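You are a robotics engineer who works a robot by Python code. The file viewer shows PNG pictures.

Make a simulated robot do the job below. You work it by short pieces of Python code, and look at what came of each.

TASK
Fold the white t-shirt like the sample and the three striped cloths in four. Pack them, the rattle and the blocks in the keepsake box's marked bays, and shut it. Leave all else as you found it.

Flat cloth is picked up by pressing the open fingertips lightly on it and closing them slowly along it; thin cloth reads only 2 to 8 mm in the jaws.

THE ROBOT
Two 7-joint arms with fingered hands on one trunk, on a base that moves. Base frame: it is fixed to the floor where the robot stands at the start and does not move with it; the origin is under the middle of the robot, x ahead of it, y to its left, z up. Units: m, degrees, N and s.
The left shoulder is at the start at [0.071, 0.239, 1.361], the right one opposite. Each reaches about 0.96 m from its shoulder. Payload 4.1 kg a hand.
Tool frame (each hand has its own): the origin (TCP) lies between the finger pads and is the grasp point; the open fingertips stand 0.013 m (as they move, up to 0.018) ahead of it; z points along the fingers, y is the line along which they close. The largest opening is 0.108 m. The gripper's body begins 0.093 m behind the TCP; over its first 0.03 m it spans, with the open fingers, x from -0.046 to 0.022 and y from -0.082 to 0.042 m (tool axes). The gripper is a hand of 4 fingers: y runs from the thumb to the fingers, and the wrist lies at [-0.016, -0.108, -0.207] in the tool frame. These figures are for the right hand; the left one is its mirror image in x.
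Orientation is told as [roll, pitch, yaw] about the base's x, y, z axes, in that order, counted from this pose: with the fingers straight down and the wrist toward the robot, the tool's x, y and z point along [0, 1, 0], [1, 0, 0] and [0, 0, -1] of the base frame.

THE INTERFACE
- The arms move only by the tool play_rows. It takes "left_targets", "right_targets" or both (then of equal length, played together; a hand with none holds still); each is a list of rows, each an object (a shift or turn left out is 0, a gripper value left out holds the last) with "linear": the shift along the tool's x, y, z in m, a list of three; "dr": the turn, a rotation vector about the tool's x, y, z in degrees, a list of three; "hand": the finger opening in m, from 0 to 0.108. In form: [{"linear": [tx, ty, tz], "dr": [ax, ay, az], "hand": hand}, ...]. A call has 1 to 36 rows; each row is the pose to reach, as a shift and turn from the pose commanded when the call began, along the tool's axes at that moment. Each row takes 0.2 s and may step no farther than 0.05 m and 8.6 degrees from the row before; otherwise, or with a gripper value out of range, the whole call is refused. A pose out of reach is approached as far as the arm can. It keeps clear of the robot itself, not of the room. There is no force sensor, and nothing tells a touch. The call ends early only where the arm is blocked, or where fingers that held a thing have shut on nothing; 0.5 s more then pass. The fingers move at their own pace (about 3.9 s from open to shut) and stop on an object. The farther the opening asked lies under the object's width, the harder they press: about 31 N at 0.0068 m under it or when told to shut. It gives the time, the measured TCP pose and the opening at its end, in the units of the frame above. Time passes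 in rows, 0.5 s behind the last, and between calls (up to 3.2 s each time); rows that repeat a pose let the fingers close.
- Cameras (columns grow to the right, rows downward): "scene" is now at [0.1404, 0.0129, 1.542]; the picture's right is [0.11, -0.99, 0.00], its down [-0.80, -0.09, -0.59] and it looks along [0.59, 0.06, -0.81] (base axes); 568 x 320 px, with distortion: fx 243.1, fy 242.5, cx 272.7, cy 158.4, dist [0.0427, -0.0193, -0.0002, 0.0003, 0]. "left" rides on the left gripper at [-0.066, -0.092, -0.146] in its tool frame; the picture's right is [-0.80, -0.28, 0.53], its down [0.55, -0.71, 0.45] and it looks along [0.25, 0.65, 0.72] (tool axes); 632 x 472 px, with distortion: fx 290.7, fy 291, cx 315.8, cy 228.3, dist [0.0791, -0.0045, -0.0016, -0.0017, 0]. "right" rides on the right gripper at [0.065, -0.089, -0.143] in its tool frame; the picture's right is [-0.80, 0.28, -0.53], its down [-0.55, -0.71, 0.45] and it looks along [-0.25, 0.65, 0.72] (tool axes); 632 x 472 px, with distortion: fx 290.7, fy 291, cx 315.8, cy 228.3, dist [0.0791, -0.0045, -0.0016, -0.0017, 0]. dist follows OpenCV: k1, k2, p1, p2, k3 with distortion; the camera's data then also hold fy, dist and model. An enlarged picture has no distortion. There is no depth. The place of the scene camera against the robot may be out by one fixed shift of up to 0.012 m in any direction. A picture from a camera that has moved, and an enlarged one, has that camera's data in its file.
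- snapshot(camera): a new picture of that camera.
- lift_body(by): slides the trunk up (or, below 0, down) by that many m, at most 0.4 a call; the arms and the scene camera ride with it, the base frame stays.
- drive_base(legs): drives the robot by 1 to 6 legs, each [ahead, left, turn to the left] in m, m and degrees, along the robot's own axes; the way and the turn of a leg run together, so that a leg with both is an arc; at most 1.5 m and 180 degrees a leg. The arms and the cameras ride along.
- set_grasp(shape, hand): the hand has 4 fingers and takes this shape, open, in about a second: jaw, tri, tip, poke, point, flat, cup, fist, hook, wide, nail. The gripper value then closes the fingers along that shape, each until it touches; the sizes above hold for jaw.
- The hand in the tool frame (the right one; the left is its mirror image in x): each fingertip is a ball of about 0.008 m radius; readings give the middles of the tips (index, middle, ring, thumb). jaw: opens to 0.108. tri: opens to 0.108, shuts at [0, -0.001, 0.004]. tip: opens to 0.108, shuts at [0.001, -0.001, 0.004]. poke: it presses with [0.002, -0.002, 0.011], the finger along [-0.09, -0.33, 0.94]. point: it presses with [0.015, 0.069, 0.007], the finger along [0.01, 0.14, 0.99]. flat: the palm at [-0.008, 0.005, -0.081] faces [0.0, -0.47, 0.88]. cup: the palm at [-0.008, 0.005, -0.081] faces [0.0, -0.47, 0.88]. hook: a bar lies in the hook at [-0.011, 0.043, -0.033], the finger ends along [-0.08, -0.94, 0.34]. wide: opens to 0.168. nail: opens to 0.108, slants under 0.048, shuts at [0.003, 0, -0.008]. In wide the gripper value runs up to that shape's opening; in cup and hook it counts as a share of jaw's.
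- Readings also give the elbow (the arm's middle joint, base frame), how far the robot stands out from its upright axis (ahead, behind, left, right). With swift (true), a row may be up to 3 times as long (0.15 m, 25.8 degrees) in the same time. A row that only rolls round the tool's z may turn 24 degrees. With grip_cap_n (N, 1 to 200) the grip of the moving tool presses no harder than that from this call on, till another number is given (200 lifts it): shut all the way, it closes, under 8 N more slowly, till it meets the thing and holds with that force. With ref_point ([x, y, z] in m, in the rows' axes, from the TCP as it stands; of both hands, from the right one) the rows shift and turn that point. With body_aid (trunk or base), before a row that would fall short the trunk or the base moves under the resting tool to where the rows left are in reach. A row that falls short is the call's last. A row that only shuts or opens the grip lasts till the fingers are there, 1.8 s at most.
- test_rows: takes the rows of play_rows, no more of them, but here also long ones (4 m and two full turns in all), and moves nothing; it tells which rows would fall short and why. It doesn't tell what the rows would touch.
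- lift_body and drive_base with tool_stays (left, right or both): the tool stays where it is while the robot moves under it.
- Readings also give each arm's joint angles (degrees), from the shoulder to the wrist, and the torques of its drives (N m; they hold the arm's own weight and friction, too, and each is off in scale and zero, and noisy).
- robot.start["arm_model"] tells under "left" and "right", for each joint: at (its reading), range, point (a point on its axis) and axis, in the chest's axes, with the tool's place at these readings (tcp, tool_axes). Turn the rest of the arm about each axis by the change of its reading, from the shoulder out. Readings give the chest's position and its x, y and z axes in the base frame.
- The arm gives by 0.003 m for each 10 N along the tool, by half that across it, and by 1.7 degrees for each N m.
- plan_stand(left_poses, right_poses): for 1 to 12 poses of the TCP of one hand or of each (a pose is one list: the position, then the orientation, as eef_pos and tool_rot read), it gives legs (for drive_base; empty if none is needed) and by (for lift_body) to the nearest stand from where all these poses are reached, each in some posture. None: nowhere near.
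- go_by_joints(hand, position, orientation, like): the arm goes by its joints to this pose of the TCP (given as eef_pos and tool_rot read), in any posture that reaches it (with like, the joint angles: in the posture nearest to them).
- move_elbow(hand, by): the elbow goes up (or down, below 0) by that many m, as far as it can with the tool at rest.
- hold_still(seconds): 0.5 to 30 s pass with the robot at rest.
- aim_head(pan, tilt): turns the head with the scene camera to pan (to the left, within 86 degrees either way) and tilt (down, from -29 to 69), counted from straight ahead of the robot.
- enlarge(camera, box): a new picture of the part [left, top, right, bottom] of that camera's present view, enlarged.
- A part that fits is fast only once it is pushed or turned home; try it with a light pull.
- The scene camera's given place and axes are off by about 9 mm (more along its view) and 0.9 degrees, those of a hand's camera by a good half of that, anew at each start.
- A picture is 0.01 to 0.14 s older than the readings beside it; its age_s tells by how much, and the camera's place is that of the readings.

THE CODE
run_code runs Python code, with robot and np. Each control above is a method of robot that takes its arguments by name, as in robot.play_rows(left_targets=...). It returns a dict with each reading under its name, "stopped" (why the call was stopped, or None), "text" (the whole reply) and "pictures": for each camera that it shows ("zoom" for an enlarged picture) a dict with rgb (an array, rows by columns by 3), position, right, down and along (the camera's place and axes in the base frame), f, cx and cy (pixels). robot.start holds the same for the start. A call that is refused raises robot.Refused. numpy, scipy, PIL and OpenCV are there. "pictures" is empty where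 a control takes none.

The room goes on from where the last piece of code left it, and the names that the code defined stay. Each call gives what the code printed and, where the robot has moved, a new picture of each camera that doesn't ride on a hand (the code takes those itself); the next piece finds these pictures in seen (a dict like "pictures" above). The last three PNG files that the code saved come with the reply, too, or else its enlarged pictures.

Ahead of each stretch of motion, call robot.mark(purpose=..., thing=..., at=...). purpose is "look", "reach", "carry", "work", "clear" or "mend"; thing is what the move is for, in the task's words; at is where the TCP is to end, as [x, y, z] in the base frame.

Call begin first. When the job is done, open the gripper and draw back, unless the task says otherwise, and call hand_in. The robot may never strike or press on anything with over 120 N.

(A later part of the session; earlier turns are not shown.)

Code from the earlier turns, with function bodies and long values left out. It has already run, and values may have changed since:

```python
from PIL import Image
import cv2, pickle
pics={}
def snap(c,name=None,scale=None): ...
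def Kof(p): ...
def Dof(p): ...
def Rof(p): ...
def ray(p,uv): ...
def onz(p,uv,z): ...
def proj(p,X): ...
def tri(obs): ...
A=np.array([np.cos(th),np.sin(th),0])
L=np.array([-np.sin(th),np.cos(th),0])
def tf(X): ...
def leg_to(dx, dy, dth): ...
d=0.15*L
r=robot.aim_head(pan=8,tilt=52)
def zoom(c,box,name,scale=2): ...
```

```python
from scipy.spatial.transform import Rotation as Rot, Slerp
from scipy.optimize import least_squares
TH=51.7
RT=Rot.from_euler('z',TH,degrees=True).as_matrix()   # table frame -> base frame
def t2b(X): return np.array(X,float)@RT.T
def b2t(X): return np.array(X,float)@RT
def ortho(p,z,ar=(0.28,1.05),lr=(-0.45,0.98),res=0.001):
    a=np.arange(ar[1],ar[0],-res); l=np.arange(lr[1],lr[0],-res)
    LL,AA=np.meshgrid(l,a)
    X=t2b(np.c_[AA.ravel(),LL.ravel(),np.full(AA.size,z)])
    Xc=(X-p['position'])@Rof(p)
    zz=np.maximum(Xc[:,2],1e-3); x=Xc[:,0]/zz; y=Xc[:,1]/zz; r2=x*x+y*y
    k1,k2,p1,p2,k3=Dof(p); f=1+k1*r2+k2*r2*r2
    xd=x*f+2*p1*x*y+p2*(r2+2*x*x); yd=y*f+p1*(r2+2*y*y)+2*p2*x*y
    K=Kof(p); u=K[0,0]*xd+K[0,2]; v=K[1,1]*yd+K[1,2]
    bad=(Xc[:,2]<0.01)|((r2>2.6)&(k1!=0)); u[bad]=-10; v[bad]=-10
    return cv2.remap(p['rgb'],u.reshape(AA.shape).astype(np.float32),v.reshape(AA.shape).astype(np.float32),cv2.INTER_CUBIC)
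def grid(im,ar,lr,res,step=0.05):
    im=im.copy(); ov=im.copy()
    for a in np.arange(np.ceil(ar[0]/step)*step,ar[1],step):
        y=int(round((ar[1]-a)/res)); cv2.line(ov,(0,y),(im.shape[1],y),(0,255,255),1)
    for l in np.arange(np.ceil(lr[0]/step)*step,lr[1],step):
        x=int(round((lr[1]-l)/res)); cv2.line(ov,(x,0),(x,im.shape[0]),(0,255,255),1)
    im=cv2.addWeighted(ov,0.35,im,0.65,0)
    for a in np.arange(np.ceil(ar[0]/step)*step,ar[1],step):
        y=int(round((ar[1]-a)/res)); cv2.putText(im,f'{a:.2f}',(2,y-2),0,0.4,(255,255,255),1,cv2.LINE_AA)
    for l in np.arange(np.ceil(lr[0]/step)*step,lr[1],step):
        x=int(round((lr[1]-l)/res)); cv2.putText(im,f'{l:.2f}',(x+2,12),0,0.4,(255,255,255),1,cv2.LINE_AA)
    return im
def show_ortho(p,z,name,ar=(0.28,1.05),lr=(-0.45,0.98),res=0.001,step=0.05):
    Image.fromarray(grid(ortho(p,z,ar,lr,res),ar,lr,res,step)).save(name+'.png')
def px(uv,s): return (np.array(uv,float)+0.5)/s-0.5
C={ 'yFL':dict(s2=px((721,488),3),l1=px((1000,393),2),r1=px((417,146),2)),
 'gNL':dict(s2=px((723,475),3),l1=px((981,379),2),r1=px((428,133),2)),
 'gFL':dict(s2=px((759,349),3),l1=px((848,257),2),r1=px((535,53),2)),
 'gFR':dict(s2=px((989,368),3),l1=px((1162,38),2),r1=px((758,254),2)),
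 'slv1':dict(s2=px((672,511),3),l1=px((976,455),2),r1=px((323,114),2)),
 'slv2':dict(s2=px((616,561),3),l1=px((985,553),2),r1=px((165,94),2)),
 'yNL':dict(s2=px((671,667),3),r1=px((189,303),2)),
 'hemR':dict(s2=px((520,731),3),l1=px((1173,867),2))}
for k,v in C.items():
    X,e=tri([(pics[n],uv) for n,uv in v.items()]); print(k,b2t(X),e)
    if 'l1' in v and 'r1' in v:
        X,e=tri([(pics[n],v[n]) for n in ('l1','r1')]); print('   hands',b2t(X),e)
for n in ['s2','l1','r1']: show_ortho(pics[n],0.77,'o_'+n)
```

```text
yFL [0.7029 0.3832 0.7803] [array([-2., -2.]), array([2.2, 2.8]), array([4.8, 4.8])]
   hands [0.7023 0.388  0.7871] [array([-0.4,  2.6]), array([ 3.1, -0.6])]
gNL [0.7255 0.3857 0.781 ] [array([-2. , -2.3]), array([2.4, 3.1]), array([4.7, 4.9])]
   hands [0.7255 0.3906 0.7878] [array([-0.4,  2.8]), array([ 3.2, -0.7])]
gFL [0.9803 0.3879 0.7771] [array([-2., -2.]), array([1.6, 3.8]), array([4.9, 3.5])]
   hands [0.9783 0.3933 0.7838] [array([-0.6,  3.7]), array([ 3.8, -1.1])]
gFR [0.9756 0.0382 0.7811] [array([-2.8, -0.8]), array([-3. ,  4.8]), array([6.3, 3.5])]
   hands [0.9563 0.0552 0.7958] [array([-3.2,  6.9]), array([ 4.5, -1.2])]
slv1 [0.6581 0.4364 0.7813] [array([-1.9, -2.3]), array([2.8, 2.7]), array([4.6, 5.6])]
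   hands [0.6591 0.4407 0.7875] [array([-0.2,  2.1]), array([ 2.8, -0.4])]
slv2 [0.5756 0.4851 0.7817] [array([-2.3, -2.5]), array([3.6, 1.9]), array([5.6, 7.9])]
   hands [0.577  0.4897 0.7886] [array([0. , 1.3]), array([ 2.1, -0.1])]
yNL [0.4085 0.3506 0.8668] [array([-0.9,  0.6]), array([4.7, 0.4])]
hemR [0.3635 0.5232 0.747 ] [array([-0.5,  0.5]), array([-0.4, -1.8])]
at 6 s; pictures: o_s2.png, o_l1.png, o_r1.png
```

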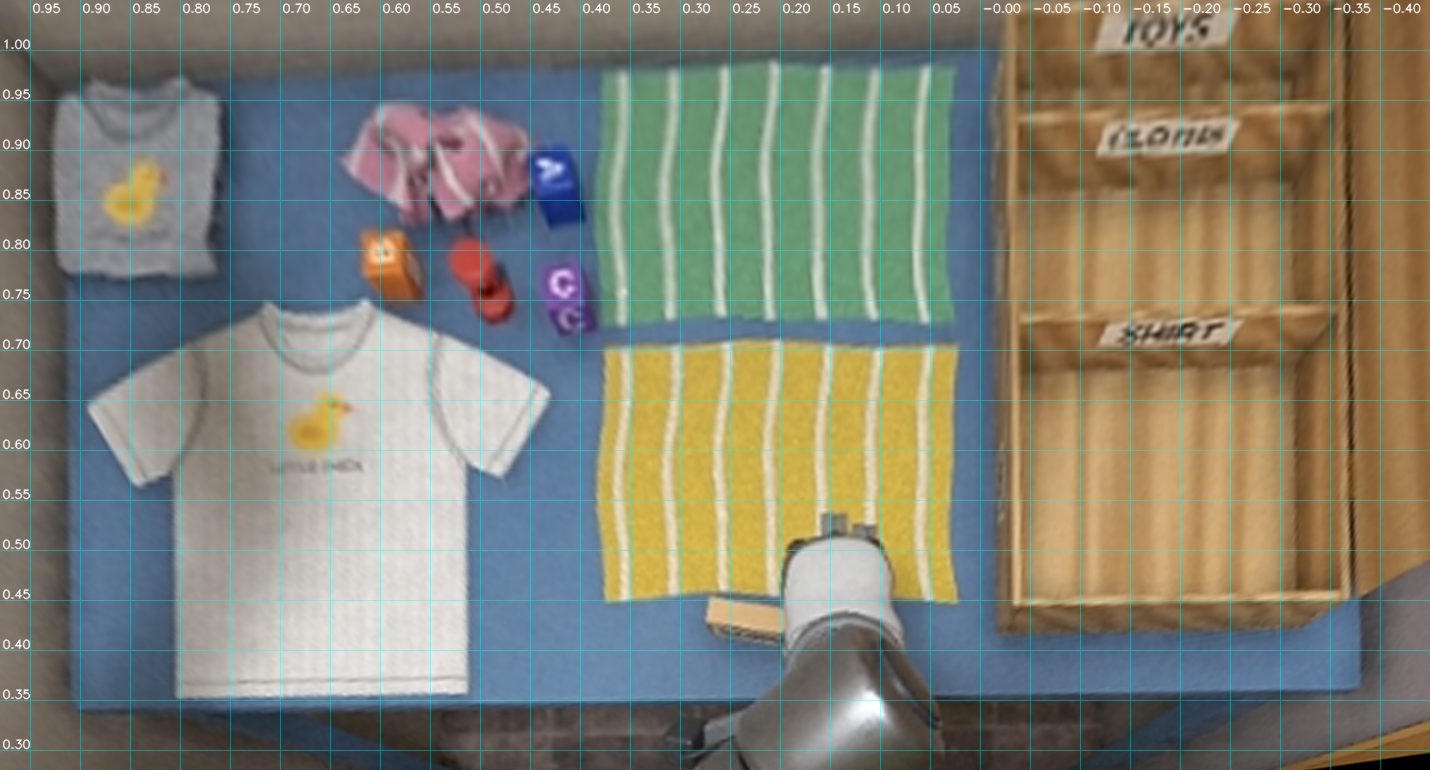

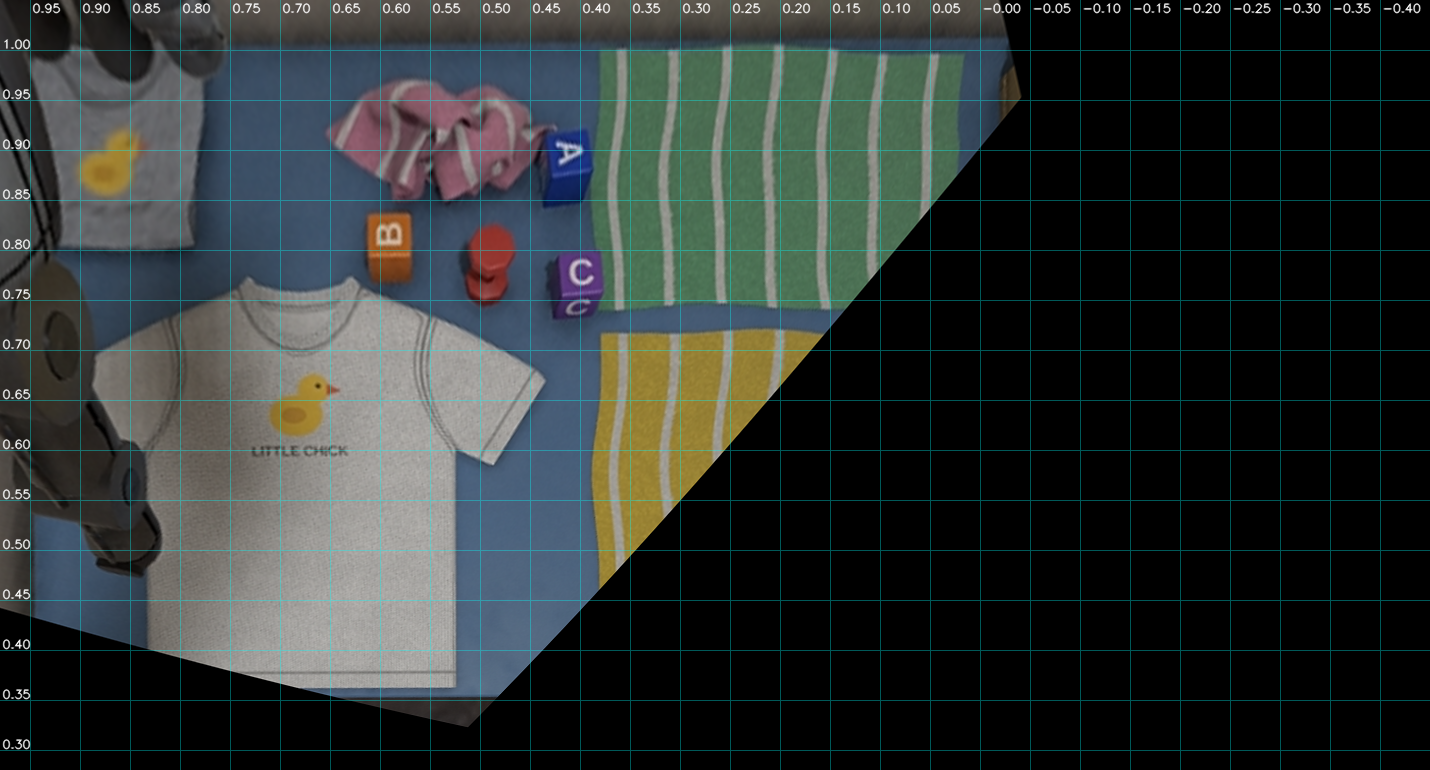

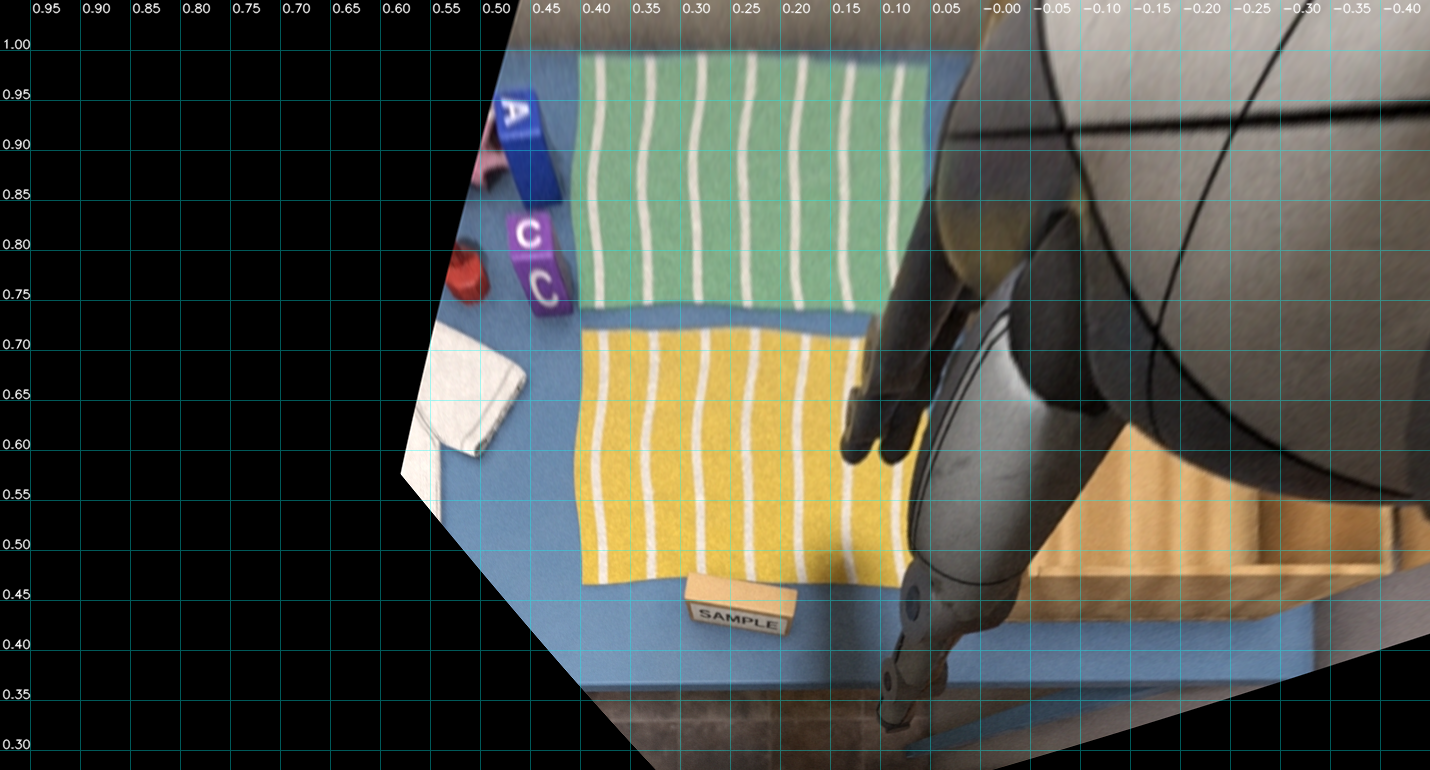

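```python
AM=robot.start['arm_model']
R0=np.array([[0,1,0],[1,0,0],[0,0,-1.]]).T
def rpy2R(rpy): return Rot.from_euler('xyz',rpy,degrees=True).as_matrix()@R0
def R2rpy(R): return Rot.from_matrix(R@R0.T).as_euler('xyz',degrees=True)
def rodr(ax,t):
    K=np.array([[0,-ax[2],ax[1]],[ax[2],0,-ax[0]],[-ax[1],ax[0],0]]); return np.eye(3)+np.sin(t)*K+(1-np.cos(t))*K@K
MOD={}
for h in ('left','right'):
    m=AM[h]; ax=np.array(m['axis']); ax/=np.linalg.norm(ax,axis=1,keepdims=True)
    Rt=np.array(m['tool_axes']).T; u,_,vt=np.linalg.svd(Rt)
    MOD[h]=dict(at=np.array(m['at']),rng=np.array(m['range']),pt=np.array(m['point']),ax=ax,tcp=np.array(m['tcp']),R=u@vt)
def fk(h,q):
    m=MOD[h]; R=np.eye(3); t=np.zeros(3); P=[];AX=[]
    for i in range(7):
        P.append(R@m['pt'][i]+t); AX.append(R@m['ax'][i])
        Ri=rodr(m['ax'][i],np.radians(q[i]-m['at'][i])); ti=m['pt'][i]-Ri@m['pt'][i]
        t=R@ti+t; R=R@Ri
    return R@m['tcp']+t,R@m['R'],np.array(P),np.array(AX)
def ik_step(h,q,p,R,it=30):
    m=MOD[h]; q=np.array(q,float)
    for _ in range(it):
        pp,RR,P,AX=fk(h,q)
        e=np.r_[p-pp,0.3*Rot.from_matrix(R@RR.T).as_rotvec()]
        if np.linalg.norm(e)<2e-4: break
        J=np.vstack([np.cross(AX,pp-P).T,0.3*AX.T])
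        dq=J.T@np.linalg.solve(J@J.T+1e-4*np.eye(6),e); n=np.abs(dq).max()
        if n>0.2: dq*=0.2/n
        q=np.clip(q+np.degrees(dq),m['rng'][:,0]+2,m['rng'][:,1]-2)
    pp,RR,P,AX=fk(h,q)
    return q,np.linalg.norm(p-pp),np.degrees(np.linalg.norm(Rot.from_matrix(R@RR.T).as_rotvec())),P
ST=r
for h in ('left','right'):
    pp,RR,P,AX=fk(h,ST[h+'_joint angles']); print(h,pp,P, np.linalg.norm(P[3]-P[1]),np.linalg.norm(P[5]-P[3]), (P[5]-pp)@RR,(P[6]-pp)@RR)
t=robot.test_rows(right_targets=[{'linear':[0.3,0.42,0.1],'dr':[0,0,-45]}])
print(t)
print(b2t(ray(pics['r1'],(0,471))),b2t(ray(pics['r1'],(300,471))),b2t(pics['r1']['position']))
```

```text
left [ 0.4749  0.4703 -0.1337] [[ 0.0678  0.1626  0.0008]
 [ 0.0686  0.2362  0.001 ]
 [ 0.0713  0.3436 -0.0397]
 [ 0.1068  0.5979 -0.1225]
 [ 0.1944  0.5612 -0.0667]
 [ 0.3661  0.4861  0.073 ]
 [ 0.3993  0.4861  0.0292]] 0.38413203552575487 0.3434795146003739 [ 0.0162 -0.1082 -0.207 ] [ 0.0162 -0.0751 -0.1631]
right [ 0.3338  0.0151 -0.3804] [[ 0.0678 -0.1687  0.    ]
 [ 0.0645 -0.2422  0.0001]
 [ 0.0489 -0.2312 -0.1132]
 [ 0.0279 -0.1782 -0.3769]
 [ 0.0846 -0.0928 -0.3365]
 [ 0.2254 -0.0016 -0.1736]
 [ 0.2584 -0.0016 -0.2174]] 0.3841304707118036 0.3339327174285384 [-0.0162 -0.1082 -0.2069] [-0.0162 -0.0752 -0.1631]
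{'stopped': None, 'text': "right hand would fall short: row 1 (row 1: the arm would meet the robot's body; short by 0.091 m and 8.0 degrees; no clear posture reaches the last pose from here; it does with the base 0.071 m ahead and 0.071 to the left and the trunk moved by -0.15; with body_aid the robot looks for a place from which the rows are in reach)\nright fingertips at the last pose, as now bent (base frame): [[0.085, 0.942, 0.873], [0.104, 0.945, 0.873], [0.122, 0.947, 0.877], [0.115, 0.823, 0.876]]", 'right hand would fall short': "row 1 (row 1: the arm would meet the robot's body; short by 0.091 m and 8.0 degrees; no clear posture reaches the last pose from here; it does with the base 0.071 m ahead and 0.071 to the left and the trunk moved by -0.15; with body_aid the robot looks for a place from which the rows are in reach)", 'right fingertips at the last pose, as now bent (base frame)': [[0.085, 0.942, 0.873], [0.104, 0.945, 0.873], [0.122, 0.947, 0.877], [0.115, 0.823, 0.876]], 'pictures': {}}
[-0.1017  0.0675 -0.9925] [ 0.055  -0.5096 -0.8587] [0.2478 0.234  1.1219]
at 6 s; pictures: scene
```

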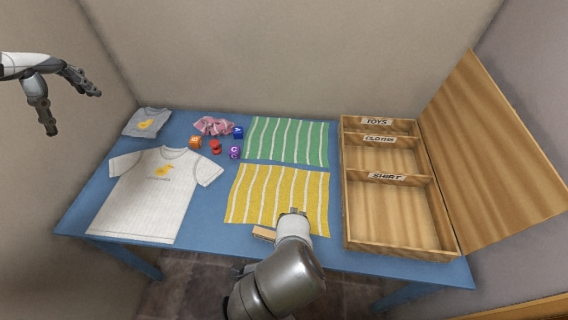

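```python
zb=zoom('scene',[325,100,445,190],'z_box1')
zb2=zoom('scene',[325,165,485,270],'z_box2')
zh=zoom('scene',[0,40,130,145],'z_hand')
def toolpose(st,h): return np.array(st[h+'_eef_pos']),rpy2R(st[h+'_tool_rot'])
def plane_view(p,O,U,V,ur,vr,res):
    u=np.arange(ur[0],ur[1],res); v=np.arange(vr[0],vr[1],res)
    UU,VV=np.meshgrid(u,v); X=O+UU.reshape(-1,1)*U+VV.reshape(-1,1)*V
    uv=proj(p,X).astype(np.float32)
    im=cv2.remap(p['rgb'],uv[:,0].reshape(UU.shape),uv[:,1].reshape(UU.shape),cv2.INTER_CUBIC)
    for x in np.arange(np.ceil(ur[0]/0.02)*0.02,ur[1],0.02):
        i=int((x-ur[0])/res); cv2.line(im,(i,0),(i,im.shape[0]),(0,200,200),1); cv2.putText(im,f'{x:.2f}',(i+2,12),0,0.4,(255,255,255),1)
    for y in np.arange(np.ceil(vr[0]/0.02)*0.02,vr[1],0.02):
        i=int((y-vr[0])/res); cv2.line(im,(0,i),(im.shape[1],i),(0,200,200),1); cv2.putText(im,f'{y:.2f}',(2,i-2),0,0.4,(255,255,255),1)
    return im
P,R=toolpose(ST,'left')
Image.fromarray(plane_view(zh,P,R[:,1],R[:,2],(-0.13,0.11),(-0.2,0.04),0.0003)).save('z_hand.png')
```

```text
at 6 s; pictures: z_box1.png, z_box2.png, z_hand.png
```

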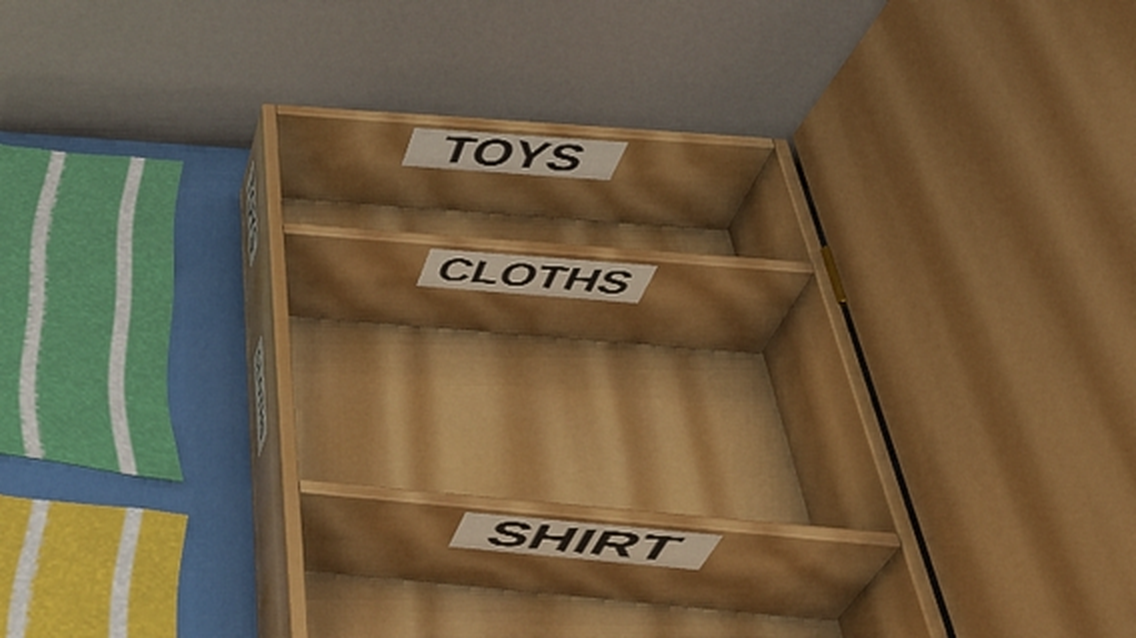

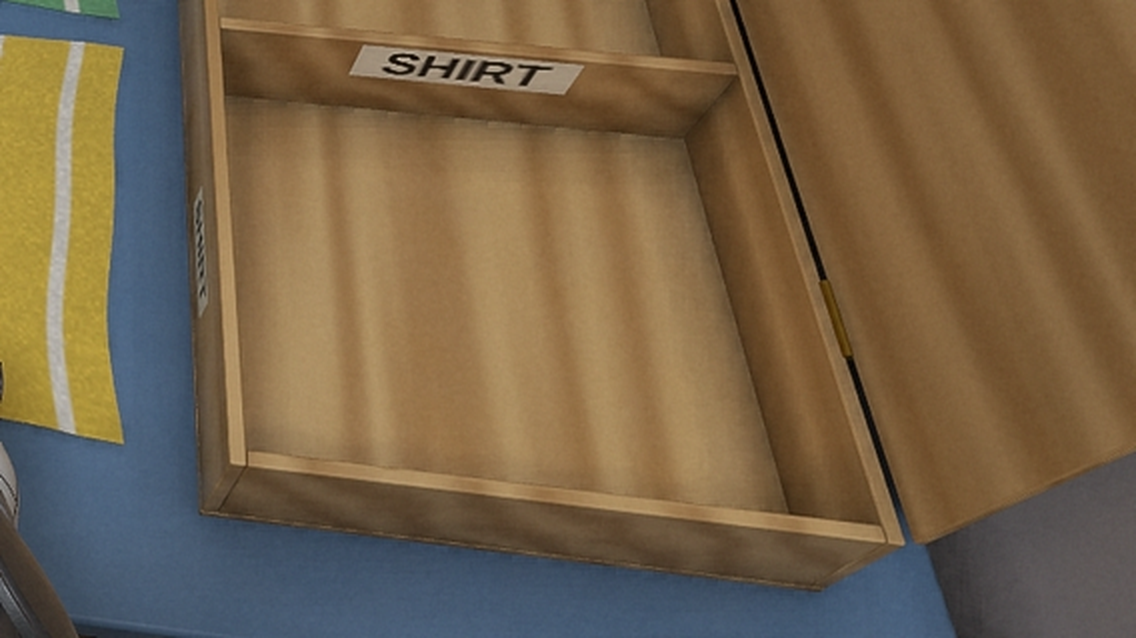

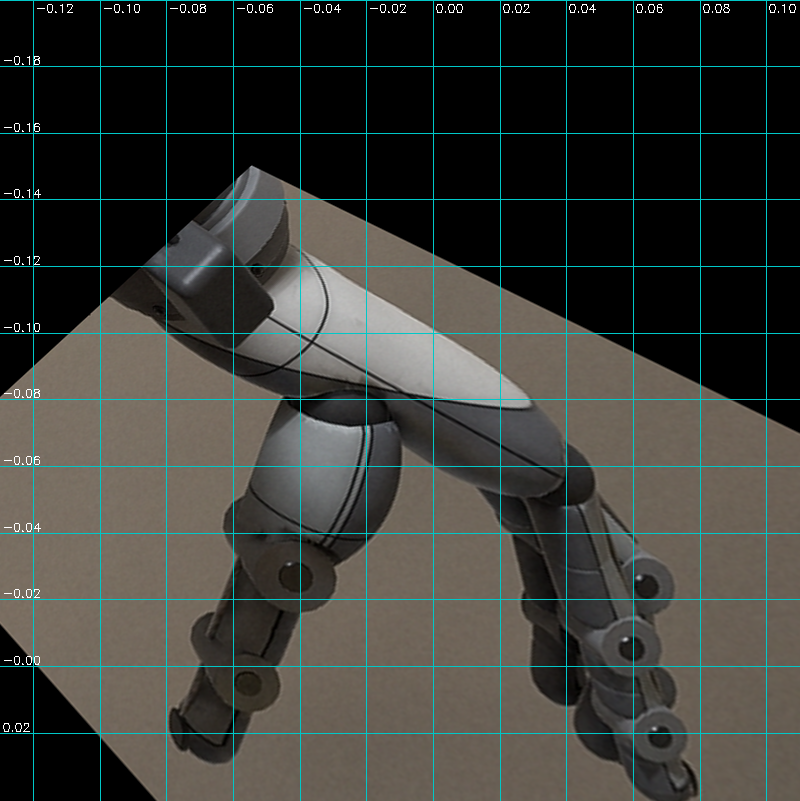

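```python
CAL={c:np.zeros(6) for c in ('scene','left','right')}
def cor(p,c=None,x=None):
    c=c or p['cam']; x=CAL[c] if x is None else x
    q=dict(p); R=Rof(p); R2=R@Rot.from_rotvec(x[3:]).as_matrix()
    q['position']=np.array(p['position'])+R@x[:3]; q['right'],q['down'],q['along']=R2.T
    return q
for n in pics: pics[n]['cam']={'s':'scene','z':'scene','l':'left','r':'right'}[n[0]]
def snap(c,name=None,scale=None):
    p=robot.snapshot(camera=c)['pictures'][c]; p['cam']=c
    if name:
        pics[name]=p
        if scale:
            im=Image.fromarray(p['rgb']); im.resize((int(im.width*scale),int(im.height*scale)),Image.LANCZOS).save(name+'.png')
    return p
def zoom(c,box,name=None,scale=2):
    p=robot.enlarge(camera=c,box=[int(b) for b in box])['pictures']['zoom']; p['cam']=c
    if name:
        pics[name]=p
        if scale:
            im=Image.fromarray(p['rgb']); im.resize((int(im.width*scale),int(im.height*scale)),Image.LANCZOS).save(name+'.png')
    return p
zc=zoom('scene',[215,105,340,245],'z_cl',None)
print(zc['rgb'].shape)
AR=(0.34,1.04);LR=(-0.02,0.92)
def o2t(xy,z,ar=AR,lr=LR,res=0.001): 
    xy=np.array(xy,float); return np.stack([ar[1]-xy[...,1]*res,lr[1]-xy[...,0]*res,np.full(xy.shape[:-1],z)],-1)
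def t2o(X,ar=AR,lr=LR,res=0.001): return np.array([(lr[1]-X[1])/res,(ar[1]-X[0])/res])
def feat(im):
    f=im.astype(np.float32)+8; s=f.sum(2,keepdims=True); return cv2.GaussianBlur(np.concatenate([f/s*3,0.35*np.log(s)],2),(0,0),1.2)
def match(refim,im,xy,w=16,sr=26,guess=(0,0)):
    x,y=int(round(xy[0])),int(round(xy[1])); gx,gy=x+int(guess[0]),y+int(guess[1])
    if min(x-w,y-w,gx-w-sr,gy-w-sr)<0: return None
    T=refim[y-w:y+w+1,x-w:x+w+1]; S=im[gy-w-sr:gy+w+sr+1,gx-w-sr:gx+w+sr+1]
    if T.shape[:2]!=(2*w+1,)*2 or S.shape[:2]!=(2*(w+sr)+1,)*2: return None
    m=cv2.matchTemplate(S,T,cv2.TM_CCOEFF_NORMED); _,mx,_,(i,j)=cv2.minMaxLoc(m)
    if not(0<i<2*sr and 0<j<2*sr): return None
    dx=0.5*(m[j,i-1]-m[j,i+1])/(m[j,i-1]-2*m[j,i]+m[j,i+1]); dy=0.5*(m[j-1,i]-m[j+1,i])/(m[j-1,i]-2*m[j,i]+m[j+1,i])
    return np.array([gx+i-sr+dx,gy+j-sr+dy]),mx
ZT=0.78
refc=ortho(zc,ZT,AR,LR); refs=ortho(pics['z_shirt'],ZT,AR,LR)
both=np.where(refc.sum(2,keepdims=True)>0,refc,refs)
Image.fromarray(grid(both,AR,LR,0.001)).save('ref.png')
```

```text
(319, 568, 3)
at 6 s; pictures: ref.png
```

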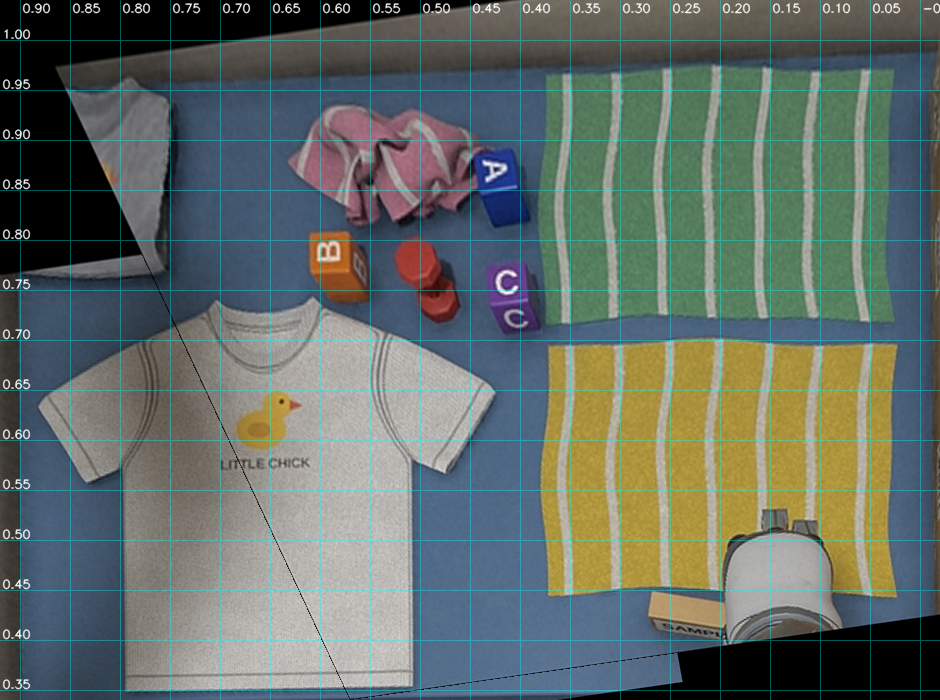

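```python
FE={}
for i,(x,y) in enumerate([(567,74),(616,72),(666,68),(716,66),(766,69),(815,71),(866,70),(566,322),(615,320),(663,316),(712,317),(762,319),(812,320),(862,320)]): FE[f'g{i}']=(x,y,0.002)
for i,(x,y) in enumerate([(569,346),(620,345),(669,341),(719,339),(769,343),(819,346),(869,344),(569,595),(619,593),(893,594)]): FE[f'y{i}']=(x,y,0.002)
for i,(x,y) in enumerate([(492,394),(446,471),(412,459),(283,402),(255,432),(235,464),(297,463),(217,303),(314,300),(412,686),(126,689),(40,406),(88,481)]): FE[f't{i}']=(x,y,0.005)
REF=feat(both)
OBS={}   # (pic,feature)->pixel
for k,(x,y,dz) in FE.items(): OBS[('s2',k)]=proj(pics['s2'],t2b(o2t((x,y),0.78)))
FX={k:o2t(v[:2],0.78)[:2] for k,v in FE.items()}
MAN=[(n,k,uv) for k,v in C.items() for n,uv in v.items() if k not in('yNL',)]
def bundle(use_man=False,verbose=True,zprior=None):
    global ZT
    obs=[(n,k,uv) for (n,k),uv in OBS.items()]+(MAN if use_man else [])
    ks=sorted({k for _,k,_ in obs}); 
    for k in ks:
        if k not in FX: FX[k]=b2t(onz(pics['s2'],C[k]['s2'],0.78))[:2]
    ki={k:i for i,k in enumerate(ks)}; cams=['scene','left','right']
    byp={}
    for n,k,uv in obs: byp.setdefault(n,[]).append((ki[k],uv))
    ns=list(byp); dz=np.array([FE[k][2] if k in FE else 0.003 for k in ks])
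    def res(x):
        cal={c:x[6*i:6*i+6] for i,c in enumerate(cams)}; z=x[18]; F=x[19:19+2*len(ks)].reshape(-1,2); PP=x[19+2*len(ks):].reshape(-1,6)
        out=[]
        for j,n in enumerate(ns):
            p=pics[n]; q=cor(p,x=cal[p['cam']]+PP[j]); idx=[i for i,_ in byp[n]]
            X=t2b(np.c_[F[idx],z+dz[idx]])
            out.append(((proj(q,X)-np.array([uv for _,uv in byp[n]]))/0.4).ravel())
            out.append(PP[j]/np.r_[[0.001]*3,[0.0012]*3])
        for c in cams:
            sg=np.r_[0.006,0.006,0.009,[np.radians(0.7)]*3]*(1 if c=='scene' else 0.55); out.append(cal[c]/sg)
        if zprior: out.append([(z-zprior[0])/zprior[1]])
        return np.concatenate(out)
    x0=np.r_[np.concatenate([CAL[c] for c in cams]),ZT,np.array([FX[k] for k in ks]).ravel(),np.zeros(6*len(ns))]
    sol=least_squares(res,x0,loss='soft_l1',f_scale=2.0,x_scale=0.001)
    x=sol.x
    for i,c in enumerate(cams): CAL[c]=x[6*i:6*i+6].copy()
    ZT=x[18]
    for k,f in zip(ks,x[19:19+2*len(ks)].reshape(-1,2)): FX[k]=f.copy()
    cov=np.linalg.pinv(sol.jac.T@sol.jac); sd=np.sqrt(np.diag(cov))
    if verbose:
        print('ZT',ZT,'+-',sd[18],'rms',np.sqrt(np.mean(sol.fun**2)))
        for i,c in enumerate(cams): print(c,np.round(CAL[c][:3]*1000,1),np.round(np.degrees(CAL[c][3:]),2),'sd',np.round(sd[6*i:6*i+3]*1000,1),np.round(np.degrees(sd[6*i+3:6*i+6]),2))
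        print({n:(len(byp[n]),np.round(pp[:3]*1000,1).tolist()) for n,pp in zip(ns,x[19+2*len(ks):].reshape(-1,6))})
bundle(True)
def automatch(n,keys=None,sr=12,thr=0.8):
    ref=np.zeros((700,940,3),np.uint8)
    for zn in ('z_shirt','z_cl'):
        o=ortho(cor(pics[zn]),ZT+0.002,AR,LR)[:700,:940]; m=cv2.erode((o.sum(2)>0).astype(np.uint8),np.ones((5,5)))>0; ref[m]=o[m]
    ref=feat(cv2.copyMakeBorder(ref,40,40,40,40,cv2.BORDER_REPLICATE))
    q=cor(pics[n]); im=feat(cv2.copyMakeBorder(ortho(q,ZT+0.002,AR,LR)[:700,:940],40,40,40,40,cv2.BORDER_REPLICATE)); cnt=0
    for k in (keys or FE):
        X=b2t(onz(cor(pics['s2']),OBS[('s2',k)],ZT+0.002)); xy=t2o(X)+40
        m=match(ref,im,xy,w=14,sr=sr)
        if m is None or m[1]<thr: continue
        xy2=m[0]+(xy-np.round(xy))-40
        uv=proj(q,t2b(o2t(xy2,ZT+0.002))); H,W=q['rgb'].shape[:2]
        if 8<uv[0]<W-8 and 8<uv[1]<H-8: OBS[(n,k)]=uv; cnt+=1
    return cnt
for n in ['l1','r1','l0','s0','s1']: print(n,automatch(n,sr=18))
bundle()
```

```text
ZT 0.7865599144972863 +- 0.008830356447055465 rms 0.5079465898337174
scene [ 0.5 -6.1  4.1] [ 0.65 -1.06  1.  ] sd [5.2 5.8 5.9] [0.39 0.41 0.34]
left [0.2 1.1 8.6] [-0.1  -0.29 -0.27] sd [3.2 2.9 5.3] [0.29 0.34 0.31]
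right [ 1.3  1.7 -8.8] [0.36 0.6  0.44] sd [3.  3.2 5.4] [0.26 0.32 0.29]
{'s2': (44, [0.0, -0.2, 0.0]), 'l1': (7, [0.0, 0.1, 0.3]), 'r1': (6, [0.1, 0.2, -0.3])}
l1 26
r1 24
l0 3
s0 18
s1 14
ZT 0.77335141274552 +- 0.00500818387816323 rms 2.049344589664108
scene [ 2.8 -6.9  1.5] [ 0.18 -1.16  0.98] sd [2.3 3.4 3.2] [0.17 0.18 0.19]
left [0.7 1.7 6.2] [-0.56 -0.3   0.04] sd [2.9 2.6 4. ] [0.19 0.24 0.16]
right [  2.5   4.5 -11.6] [-0.18  0.31 -0.15] sd [2.5 2.3 3.8] [0.18 0.17 0.19]
{'s2': (37, [0.1, -0.2, 0.1]), 'l1': (26, [-0.6, 0.2, 0.5]), 'r1': (24, [0.2, 0.3, -0.3]), 'l0': (3, [0.7, -0.1, -0.3]), 's0': (18, [-0.6, -0.2, -0.2]), 's1': (14, [0.5, 0.3, 0.1])}
at 6 s; pictures: none, as the robot has not moved
```

```python
def resid():
    out={}
    for (n,k),uv in OBS.items():
        out[(n,k)]=proj(cor(pics[n]),t2b(np.r_[FX[k],ZT+FE[k][2]]))-uv
    return out
def prune(th=2.0):
    bad=[(k,np.round(v,1)) for k,v in resid().items() if np.linalg.norm(v)>th and k[0]!='s2']
    for k,_ in bad: del OBS[k]
    return bad
print(prune(2.5)); bundle(); print(prune(1.5)); bundle()
def P3(n,uv,z,s=2): return b2t(onz(cor(pics[n]),px(uv,s),z))
def height(n,top,bot,zb,s=2):
    B=P3(n,bot,zb,s); q=cor(pics[n]); d=b2t(ray(q,px(top,s))); o=b2t(q['position'])
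    t=np.dot(B[:2]-o[:2],d[:2])/np.dot(d[:2],d[:2]); return B,o+t*d
print('box NR',height('z_box2',(904,544),(822,589),ZT))
print('box NL',height('z_box2',(231,464),(201,513),ZT))
print('blockC',height('z_toys',(741,511),(745,575),ZT))
print('blockA',height('z_toys',(774,293),(783,362),ZT))
print('blockB',height('z_toys',(307,404),(329,467),ZT))
```

```text
[(('l0', 'g6'), array([  3.8, -13.1]))]
ZT 0.7734052711510798 +- 0.005091379634333563 rms 0.5264816383994236
scene [ 2.9 -6.7  0.4] [ 0.18 -1.1   1.04] sd [2.3 3.4 3.2] [0.17 0.17 0.19]
left [-0.2  2.8  6.6] [-0.48 -0.2   0.04] sd [2.9 2.6 4. ] [0.19 0.24 0.16]
right [  2.5   4.9 -12.6] [-0.25  0.36 -0.1 ] sd [2.5 2.3 3.9] [0.18 0.17 0.19]
{'s2': (37, [-0.1, -0.2, 0.1]), 'l1': (26, [-0.4, -0.0, 0.3]), 'r1': (24, [0.2, 0.4, -0.3]), 'l0': (2, [0.4, 0.3, -0.1]), 's0': (18, [-0.2, -0.3, -0.1]), 's1': (14, [0.4, 0.3, 0.0])}
[]
ZT 0.7734052676874773 +- 0.00509137946908372 rms 0.5264816965608914
scene [ 2.9 -6.7  0.4] [ 0.18 -1.1   1.04] sd [2.3 3.4 3.2] [0.17 0.17 0.19]
left [-0.2  2.8  6.6] [-0.48 -0.2   0.04] sd [2.9 2.6 4. ] [0.19 0.24 0.16]
right [  2.5   4.9 -12.6] [-0.25  0.36 -0.1 ] sd [2.5 2.3 3.9] [0.18 0.17 0.19]
{'s2': (37, [-0.1, -0.2, 0.1]), 'l1': (26, [-0.4, -0.0, 0.3]), 'r1': (24, [0.2, 0.4, -0.3]), 'l0': (2, [0.4, 0.3, -0.1]), 's0': (18, [-0.2, -0.3, -0.1]), 's1': (14, [0.4, 0.3, 0.0])}
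box NR (array([ 0.422 , -0.2971,  0.7734]), array([ 0.4222, -0.2969,  0.8439]))
box NL (array([0.4193, 0.001 , 0.7734]), array([0.4194, 0.0011, 0.8443]))
blockC (array([0.7281, 0.4009, 0.7734]), array([0.7294, 0.3976, 0.8108]))
blockA (array([0.8382, 0.4101, 0.7734]), array([0.8386, 0.4089, 0.8133]))
blockB (array([0.7615, 0.5779, 0.7734]), array([0.7621, 0.577 , 0.8103]))
at 6 s; pictures: none, as the robot has not moved
```

```python
zr=ZT+0.071
for nm,n,uv in [('far L outer','z_box1',(263,104)),('far L in','z_box1',(277,113)),('far R in','z_box1',(775,147)),('far R out','z_box1',(788,140)),
 ('div1 L far','z_box1',(284,225)),('div1 L near','z_box1',(285,233)),('div1 R far','z_box1',(808,263)),('div1 R near','z_box1',(811,272)),
 ('div2 L far','z_box1',(300,481)),('div2 L near','z_box1',(300,491)),('div2 R near','z_box1',(899,546)),
 ('near L in','z_box2',(246,451)),('near R in','z_box2',(878,527))]:
    print(nm,P3(n,uv,zr))
print('floor corner',P3('z_box2',(686,138),ZT+0.008),P3('z_box1',(764,351),ZT+0.008),P3('z_box1',(729,229),ZT+0.008))
TOY={}
for nm,uvs in dict(A=[(681,229),(778,229),(774,293),(674,293)],B=[(240,325),(337,331),(307,404),(209,399)],C=[(645,433),(747,434),(741,511),(630,510)]).items():
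    X=np.array([P3('z_toys',uv,ZT+0.038) for uv in uvs]); c=X.mean(0)
    e=(X[0]-X[1]+X[3]-X[2])/2; e2=(X[0]-X[3]+X[1]-X[2])/2
    print(nm,c,np.linalg.norm(e),np.linalg.norm(e2),np.degrees(np.arctan2(e[1],e[0]))-90,np.degrees(np.arctan2(e2[1],e2[0]))); TOY[nm]=c
X,e=tri([(cor(pics['z_toys']),px((478,401),2)),(cor(pics['l1']),px((855,402),2))]); print('rattle top',b2t(X),e)
print('rattle base',P3('z_toys',(502,492),ZT+0.005), np.linalg.norm(P3('z_toys',(424,401),b2t(X)[2])-P3('z_toys',(532,401),b2t(X)[2])))
# lid
for nm,obs in dict(lidFar=[('s2',px((1410,145),3)),('s0',px((384,138),3)),('s1',px((982,171),2)),('l0',(242,135))],lidNear=[('s0',px((724,390),3)),('s1',px((1083,520),2))],knob=[('s0',px((548,249),3)),('s1',px((1029,310),2)),('l0',(407,86))]).items():
    X,e=tri([(cor(pics[n]),uv) for n,uv in obs]); print(nm,b2t(X),e)
print('table corners',P3('s2',(159,697),ZT,3),P3('s2',(1425,863),ZT,3),P3('z_sample',(457,156),ZT))
# wall corners (vertical lines)
def vline(obs):
    A=[];b=[]
    for n,uv,s in obs:
        q=cor(pics[n]); d=b2t(ray(q,px(uv,s)))[:2]; o=b2t(q['position'])[:2]; nn=np.array([-d[1],d[0]])/np.linalg.norm(d); A.append(nn); b.append(nn@o)
    return np.linalg.lstsq(np.array(A),np.array(b),rcond=None)[0]
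print('left wall corner',vline([('s2',(330,170),3),('l1',(100,237),2),('s1',(330,105),2)]))
print('right wall corner',vline([('s2',(1470,60),3),('l0',(170,65),1),('s1',(1080,65),2),('s0',(365,50),3)]))
```

```text
far L outer [0.9608 0.0046 0.8444]
far L in [ 0.9537 -0.0034  0.8444]
far R in [ 0.9565 -0.2861  0.8444]
far R out [ 0.9634 -0.2947  0.8444]
div1 L far [ 0.8604 -0.004   0.8444]
div1 L near [ 0.8542 -0.0044  0.8444]
div1 R far [ 0.8641 -0.2847  0.8444]
div1 R near [ 0.8574 -0.2848  0.8444]
div2 L far [ 0.6817 -0.0053  0.8444]
div2 L near [ 0.6755 -0.005   0.8444]
div2 R near [ 0.6774 -0.2868  0.8444]
near L in [ 0.4265 -0.0062  0.8444]
near R in [ 0.4284 -0.2874  0.8444]
floor corner [ 0.6744 -0.2865  0.7814] [ 0.8544 -0.2853  0.7814] [ 0.9518 -0.2843  0.7814]
A [0.8559 0.4324 0.8114] 0.039811089737213035 0.03612761816588696 6.62299866380873 9.611539990291707
B [0.7797 0.5964 0.8114] 0.03927583429437339 0.03906751528949619 2.4661517997857203 1.7329591233290844
C [0.7455 0.4206 0.8114] 0.04025618083857822 0.037874240771137296 6.132719477594804 7.639611538384879
rattle top [0.7569 0.5039 0.826 ] [array([-0.4,  1.3]), array([-0.2, -0.5])]
rattle base [0.7532 0.5033 0.7784] 0.04111094616157384
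lidFar [ 0.9521 -0.3175  1.1472] [array([0. , 0.2]), array([-0.6, -0.7]), array([0.3, 0.2]), array([0.4, 0.8])]
lidNear [ 0.4199 -0.3216  1.1477] [array([-0. , -0.1]), array([-0.1,  0.1])]
knob [ 0.6887 -0.34    1.1307] [array([ 0.4, -0.8]), array([ 0.1, -0.9]), array([1.8, 2.6])]
table corners [0.3545 0.9429 0.7734] [ 0.3648 -0.3508  0.7734] [0.9877 0.9506 0.7734]
left wall corner [1.0188 0.9823]
right wall corner [ 1.006  -0.3571]
at 6 s; pictures: none, as the robot has not moved
```

```python
def Rt(yaw=0,tx=0,ty=0):
    # tool orientation in table frame: yaw about z; fingers lean by tx toward tool +x and ty toward tool +y
    R=Rot.from_euler('z',yaw,degrees=True).as_matrix()@R0
    return R@Rot.from_rotvec(np.radians([-ty,0,0])).as_matrix()@Rot.from_rotvec(np.radians([0,tx,0])).as_matrix()
def meas(st,h):
    P,R=toolpose(st,h); return b2t(P),RT.T@R
def row_of(P0,R0_,P,R,hand=None):
    d={'linear':[float(v) for v in R0_.T@(np.array(P)-P0)],'dr':[float(v) for v in np.degrees(Rot.from_matrix(R0_.T@R).as_rotvec())]}
    if hand is not None: d['hand']=float(hand)
    return d
def test(h,poses):
    P0,R0_=meas(ST,h)
    t=robot.test_rows(**{h+'_targets':[row_of(P0,R0_,P,R) for P,R in poses]}); return t['text'].split('\n')[0]
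print(meas(ST,'right'))
for z in (0.70,0.8):
  for ty in (0,-50):
    print(z,ty,test('right',[((0.33,0.15,z),Rt(60 if ty==0 else 0,0,ty)),((0.0,0.15,z),Rt(60 if ty==0 else 0,0,ty))]))
def plist(P,R): return [float(v) for v in t2b(P)]+[float(v) for v in R2rpy(RT@R)]
ps=[plist((0.78,0.596,0.803),Rt(0,15)),plist((0.856,0.432,0.803),Rt(7,15)),plist((0.912,-0.228,0.812),Rt(-90,15)),plist((0.912,-0.09,0.812),Rt(-90,15))]
print(robot.plan_stand(right_poses=ps))
```

```text
(array([0.3365, 0.1687, 0.9782]), array([[-0.    ,  1.    , -0.0017],
       [ 1.    ,  0.    , -0.0035],
       [-0.0035, -0.0017, -1.    ]]))
0.7 0 right hand would fall short: row 2 (row 2: the arm would meet the robot's body; short by 0.071 m and 0.0 degrees; no clear posture reaches the last pose from here; it does with the base 0.0 m ahead and 0.1 to the left; it does with the tool turned by [-28.0, 12.0, 0.0] degrees about the base axes; with body_aid the robot looks for a place from which the rows are in reach)
0.7 -50 every row is in reach
0.8 0 right hand would fall short: row 2 (row 2: the arm would meet the robot's body; short by 0.082 m and 0.0 degrees; no clear posture reaches the last pose from here; it does with the base 0.0 m ahead and 0.1 to the left; it does with the tool turned by [-28.0, 12.0, 0.0] degrees about the base axes; with body_aid the robot looks for a place from which the rows are in reach)
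0.8 -50 every row is in reach
{'stopped': None, 'text': 'legs: [[0.3, 0.15, 0.0]]\nby: -0.2', 'legs': [[0.3, 0.15, 0.0]], 'by': -0.2, 'pictures': {}}
at 6 s; pictures: scene
```

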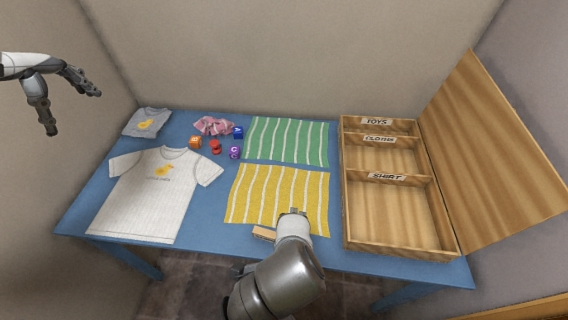

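```python
for z in (0.68,0.75,0.85,0.95,1.05,1.15):
    print(z,test('right',[((0.30,0.15,z),Rt(0,0,-55)),((-0.25,0.15,z),Rt(0,0,-55))])[:150])
```

```text
0.68 right hand would fall short: row 2 (row 2: the arm would meet the robot's body; short by 0.241 m and 0.0 degrees; no clear posture reaches the last po
0.75 right hand would fall short: row 2 (row 2: the arm would meet the robot's body; short by 0.241 m and 0.0 degrees; no clear posture reaches the last po
0.85 right hand would fall short: row 1, 2 (row 1: the arm would meet the robot's body; short by 0.077 m and 32.0 degrees; no clear posture reaches the las
0.95 right hand would fall short: row 1, 2 (row 1: the arm would meet the robot's body; short by 0.042 m and 46.0 degrees; no clear posture reaches the las
1.05 right hand would fall short: row 1, 2 (row 1: the arm would meet the robot's body; short by 0.076 m and 50.0 degrees; no clear posture reaches the las
1.15 right hand would fall short: row 1, 2 (row 1: the arm would meet the robot's body; short by 0.166 m and 52.0 degrees; the last pose is in reach with t
at 6 s; pictures: scene
```

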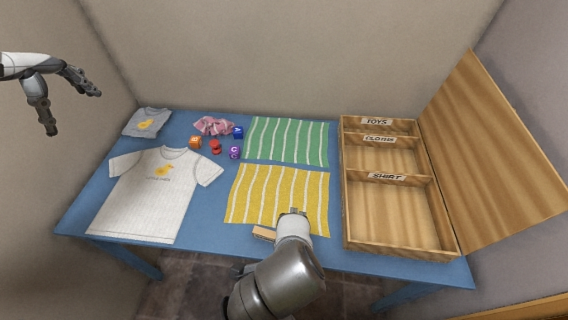

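```python
from scipy.interpolate import PchipInterpolator, CubicSpline
CMD={h:meas(ST,h) for h in ('left','right')}
LOG=[]
def report(r,full=False):
    global ST
    ST=r; LOG.append({k:v for k,v in r.items() if k!='pictures'})
    if r['stopped']: print('STOPPED:',r['stopped'])
    for h in ('left','right'):
        P,R=meas(r,h); dP=(P-CMD[h][0])*1000; dR=np.degrees(Rot.from_matrix(CMD[h][1].T@R).as_rotvec())
        print(f"{h[0].upper()} {np.round(P,4)} err mm {np.round(dP,1)} deg {np.round(dR,1)} w {r[h+'_grip_width']} elbow {np.round(b2t(r[h+'_elbow']),2)}")
        if full: print('   q',r[h+'_joint angles'],'tau',r[h+'_joint torques'],'\n   tips',r[h+'_fingertips'])
    b=r['robot x, y, heading']; print('base',np.round(b2t([b[0],b[1],0])[:2],3),round(b[2]-TH,1),'chest z',r['chest position'][2],'out',r['stands out'],'t',r['clock'])
def sync(hs=('left','right')):
    for h in hs: CMD[h]=meas(ST,h)
def plan(W,v=0.04,w=7.0,vend=0.35,vstart=0.45,acc=0.3):
    # W: {hand:[(P,R,opening or None),...]} equal lengths; returns {hand:[(P,R,opening)]} rows along one smooth curve
    hs=list(W); n=len(W[hs[0]]); K={}
    for h in hs:
        Ps=[CMD[h][0]];Rs=[CMD[h][1]]
        for p in W[h]:
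            Ps.append(Ps[-1] if p[0] is None else np.array(p[0],float)); Rs.append(Rs[-1] if p[1] is None else p[1])
        K[h]=(np.array(Ps),Rs)
    d=np.array([max(max(np.linalg.norm(K[h][0][i+1]-K[h][0][i])/v,np.degrees(Rot.from_matrix(K[h][1][i].T@K[h][1][i+1]).magnitude())/w) for h in hs) for i in range(n)])
    t=np.r_[0,np.cumsum(np.maximum(d,0.05))]; u=np.linspace(0,t[-1],1500); S={}
    for h in hs:
        Ps,Rs=K[h]; Rm=Rot.from_matrix(np.array(Rs)).mean() if len(Rs)>2 else Rot.from_matrix(Rs[0])
        rv=(Rm.inv()*Rot.from_matrix(np.array(Rs))).as_rotvec()
        S[h]=(PchipInterpolator(t,Ps),PchipInterpolator(t,rv),Rm)
    ds=np.zeros(len(u)-1)
    for h in hs:
        ds=np.maximum(ds,np.linalg.norm(np.diff(S[h][0](u),axis=0),axis=1)/v); rr=Rot.from_rotvec(S[h][1](u))
        ds=np.maximum(ds,np.degrees((rr[:-1].inv()*rr[1:]).magnitude())/w)
    s_=np.r_[0,np.cumsum(ds+1e-9)]; T=s_[-1]; N=1
    while True:
        sp=np.minimum(1,np.minimum(vstart+acc*np.arange(N),vend+acc*np.arange(N)[::-1]))
        if sp.sum()>=T: break
        N+=1
    uu=np.interp(np.cumsum(sp)/sp.sum()*T,s_,u); out={}
    for h in hs:
        rows=[]
        for x in uu:
            i=min(np.searchsorted(t,x-1e-9)-1,n-1); i=max(i,0); g=None
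            for p in W[h][:i+1]:
                if len(p)>2 and p[2] is not None: g=p[2]
            rows.append((S[h][0](x),(S[h][2]*Rot.from_rotvec(S[h][1](x))).as_matrix(),g))
        out[h]=rows
    return out
def cat(*ps):
    return {h:sum([p[h] for p in ps],[]) for h in ps[0]}
def targets(rows): return {h+'_targets':[row_of(*CMD[h],*x) for x in rs] for h,rs in rows.items()}
def check(rows):
    n=len(next(iter(rows.values()))); idx=np.unique(np.linspace(0,n-1,min(n,36)).round().astype(int))
    t=robot.test_rows(**targets({h:[rs[i] for i in idx] for h,rs in rows.items()}))
    return n,[x for x in t['text'].split('\n') if 'fingertips' not in x]
def play(rows,full=False,quiet=False,**kw):
    global ST
    n=len(next(iter(rows.values()))); k=int(np.ceil(n/36)); sz=int(np.ceil(n/k))
    for i in range(0,n,sz):
        part={h:rs[i:i+sz] for h,rs in rows.items()}
        r=robot.play_rows(**targets(part),**kw)
        for h,rs in part.items(): CMD[h]=(np.array(rs[-1][0]),rs[-1][1])
        if r['stopped']: print(r['text'].split('\n')[0]); break
    if not quiet or r['stopped']: report(r,full)
    else: ST=r
    return r
def go(L=None,R=None,full=False,kw={},force=False,**pk):
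    W={}
    if L: W['left']=L
    if R: W['right']=R
    rows=plan(W,**pk); n,c=check(rows)
    if any('short' in x for x in c) and not force: print('NOT RUN',c); return None
    return play(rows,full,**kw)
def mark(purpose,thing,at): robot.mark(purpose=purpose,thing=thing,at=[round(float(v),4) for v in t2b(at)])
def base_now():
    b=ST['robot x, y, heading']; return b2t([b[0],b[1],0])[:2],b[2]-TH
def drive_to(a,l,hd=0,**kw):
    p,h=base_now(); c,s_=np.cos(np.radians(h)),np.sin(np.radians(h)); d=np.array([a,l])-p
    dth=hd-h if abs(hd-h)>0.6 else 0
    r=robot.drive_base(legs=[leg_to(float(c*d[0]+s_*d[1]),float(-s_*d[0]+c*d[1]),float(dth))],**kw)
    for k in ('left','right'): CMD[k]=meas(r,k)
    report(r); return r
q=cor(pics['z_cl'])
for nm,xy in dict(yFL=(548,346),yFR=(897,344),yNL=(548,595),yNR=(896,597),yML=(541,465),yMR=(888,470),gFL=(546,74),gFR=(894,70),gNL=(545,324),gNR=(893,322),s1=(651,593),s2=(724,604)).items():
    print(nm,b2t(onz(q,proj(pics['z_cl'],t2b(o2t(xy,0.78))),ZT+(0.002 if nm[0]!='s' else 0.025))))
mark('reach','yellow striped cloth',(0.58,0.07,0.93))
off=np.array([-0.2,-0.065,0])
go(L=[(np.array([0.56,0.365,0.96])+off,Rt(0),0.06)],R=[(np.array([0.56,0.07,0.96])+off,Rt(0),0.06)],full=True)
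snap('left','l2');snap('right','r2')
drive_to(0.2,0.215)
snap('left','l3',2);snap('right','r3',2);_=snap('scene','s3',2)
```

```text
yFL [0.7099 0.3928 0.7754]
yFR [0.7042 0.0392 0.7754]
yNL [0.4564 0.3935 0.7754]
yNR [0.4498 0.0407 0.7754]
yML [0.5889 0.4003 0.7754]
yMR [0.5777 0.0485 0.7754]
gFL [0.9866 0.3941 0.7754]
gFR [0.9797 0.0415 0.7754]
gNL [0.7323 0.3958 0.7754]
gNR [0.7264 0.0431 0.7754]
s1 [0.4479 0.2845 0.7984]
s2 [0.4361 0.2125 0.7984]
NOT RUN ['left hand would fall short: row 5, 6, 7, 8, 9, 10, 11, 12, 13 (row 5: joint 1, 4 at its end (1 is at the shoulder); short by 0.04 m and 0.0 degrees; the last pose is in reach with the trunk moved by 0.05 m; with body_aid the robot looks for a place from which the rows are in reach)']
L [0.6808 0.6948 1.2228] err mm [0. 0. 0.] deg [0. 0. 0.] w 0.1076 elbow [0.31 0.82 1.24]
R [0.5415 0.2369 0.9784] err mm [0. 0. 0.] deg [0. 0. 0.] w 0.1079 elbow [0.23 0.04 0.98]
base [0.21  0.217] 0.5 chest z 1.3604 out [0.56, 0.29, 0.69, 0.3] t 8.8
at 9 s; pictures: scene, l3.png, r3.png, s3.png
```

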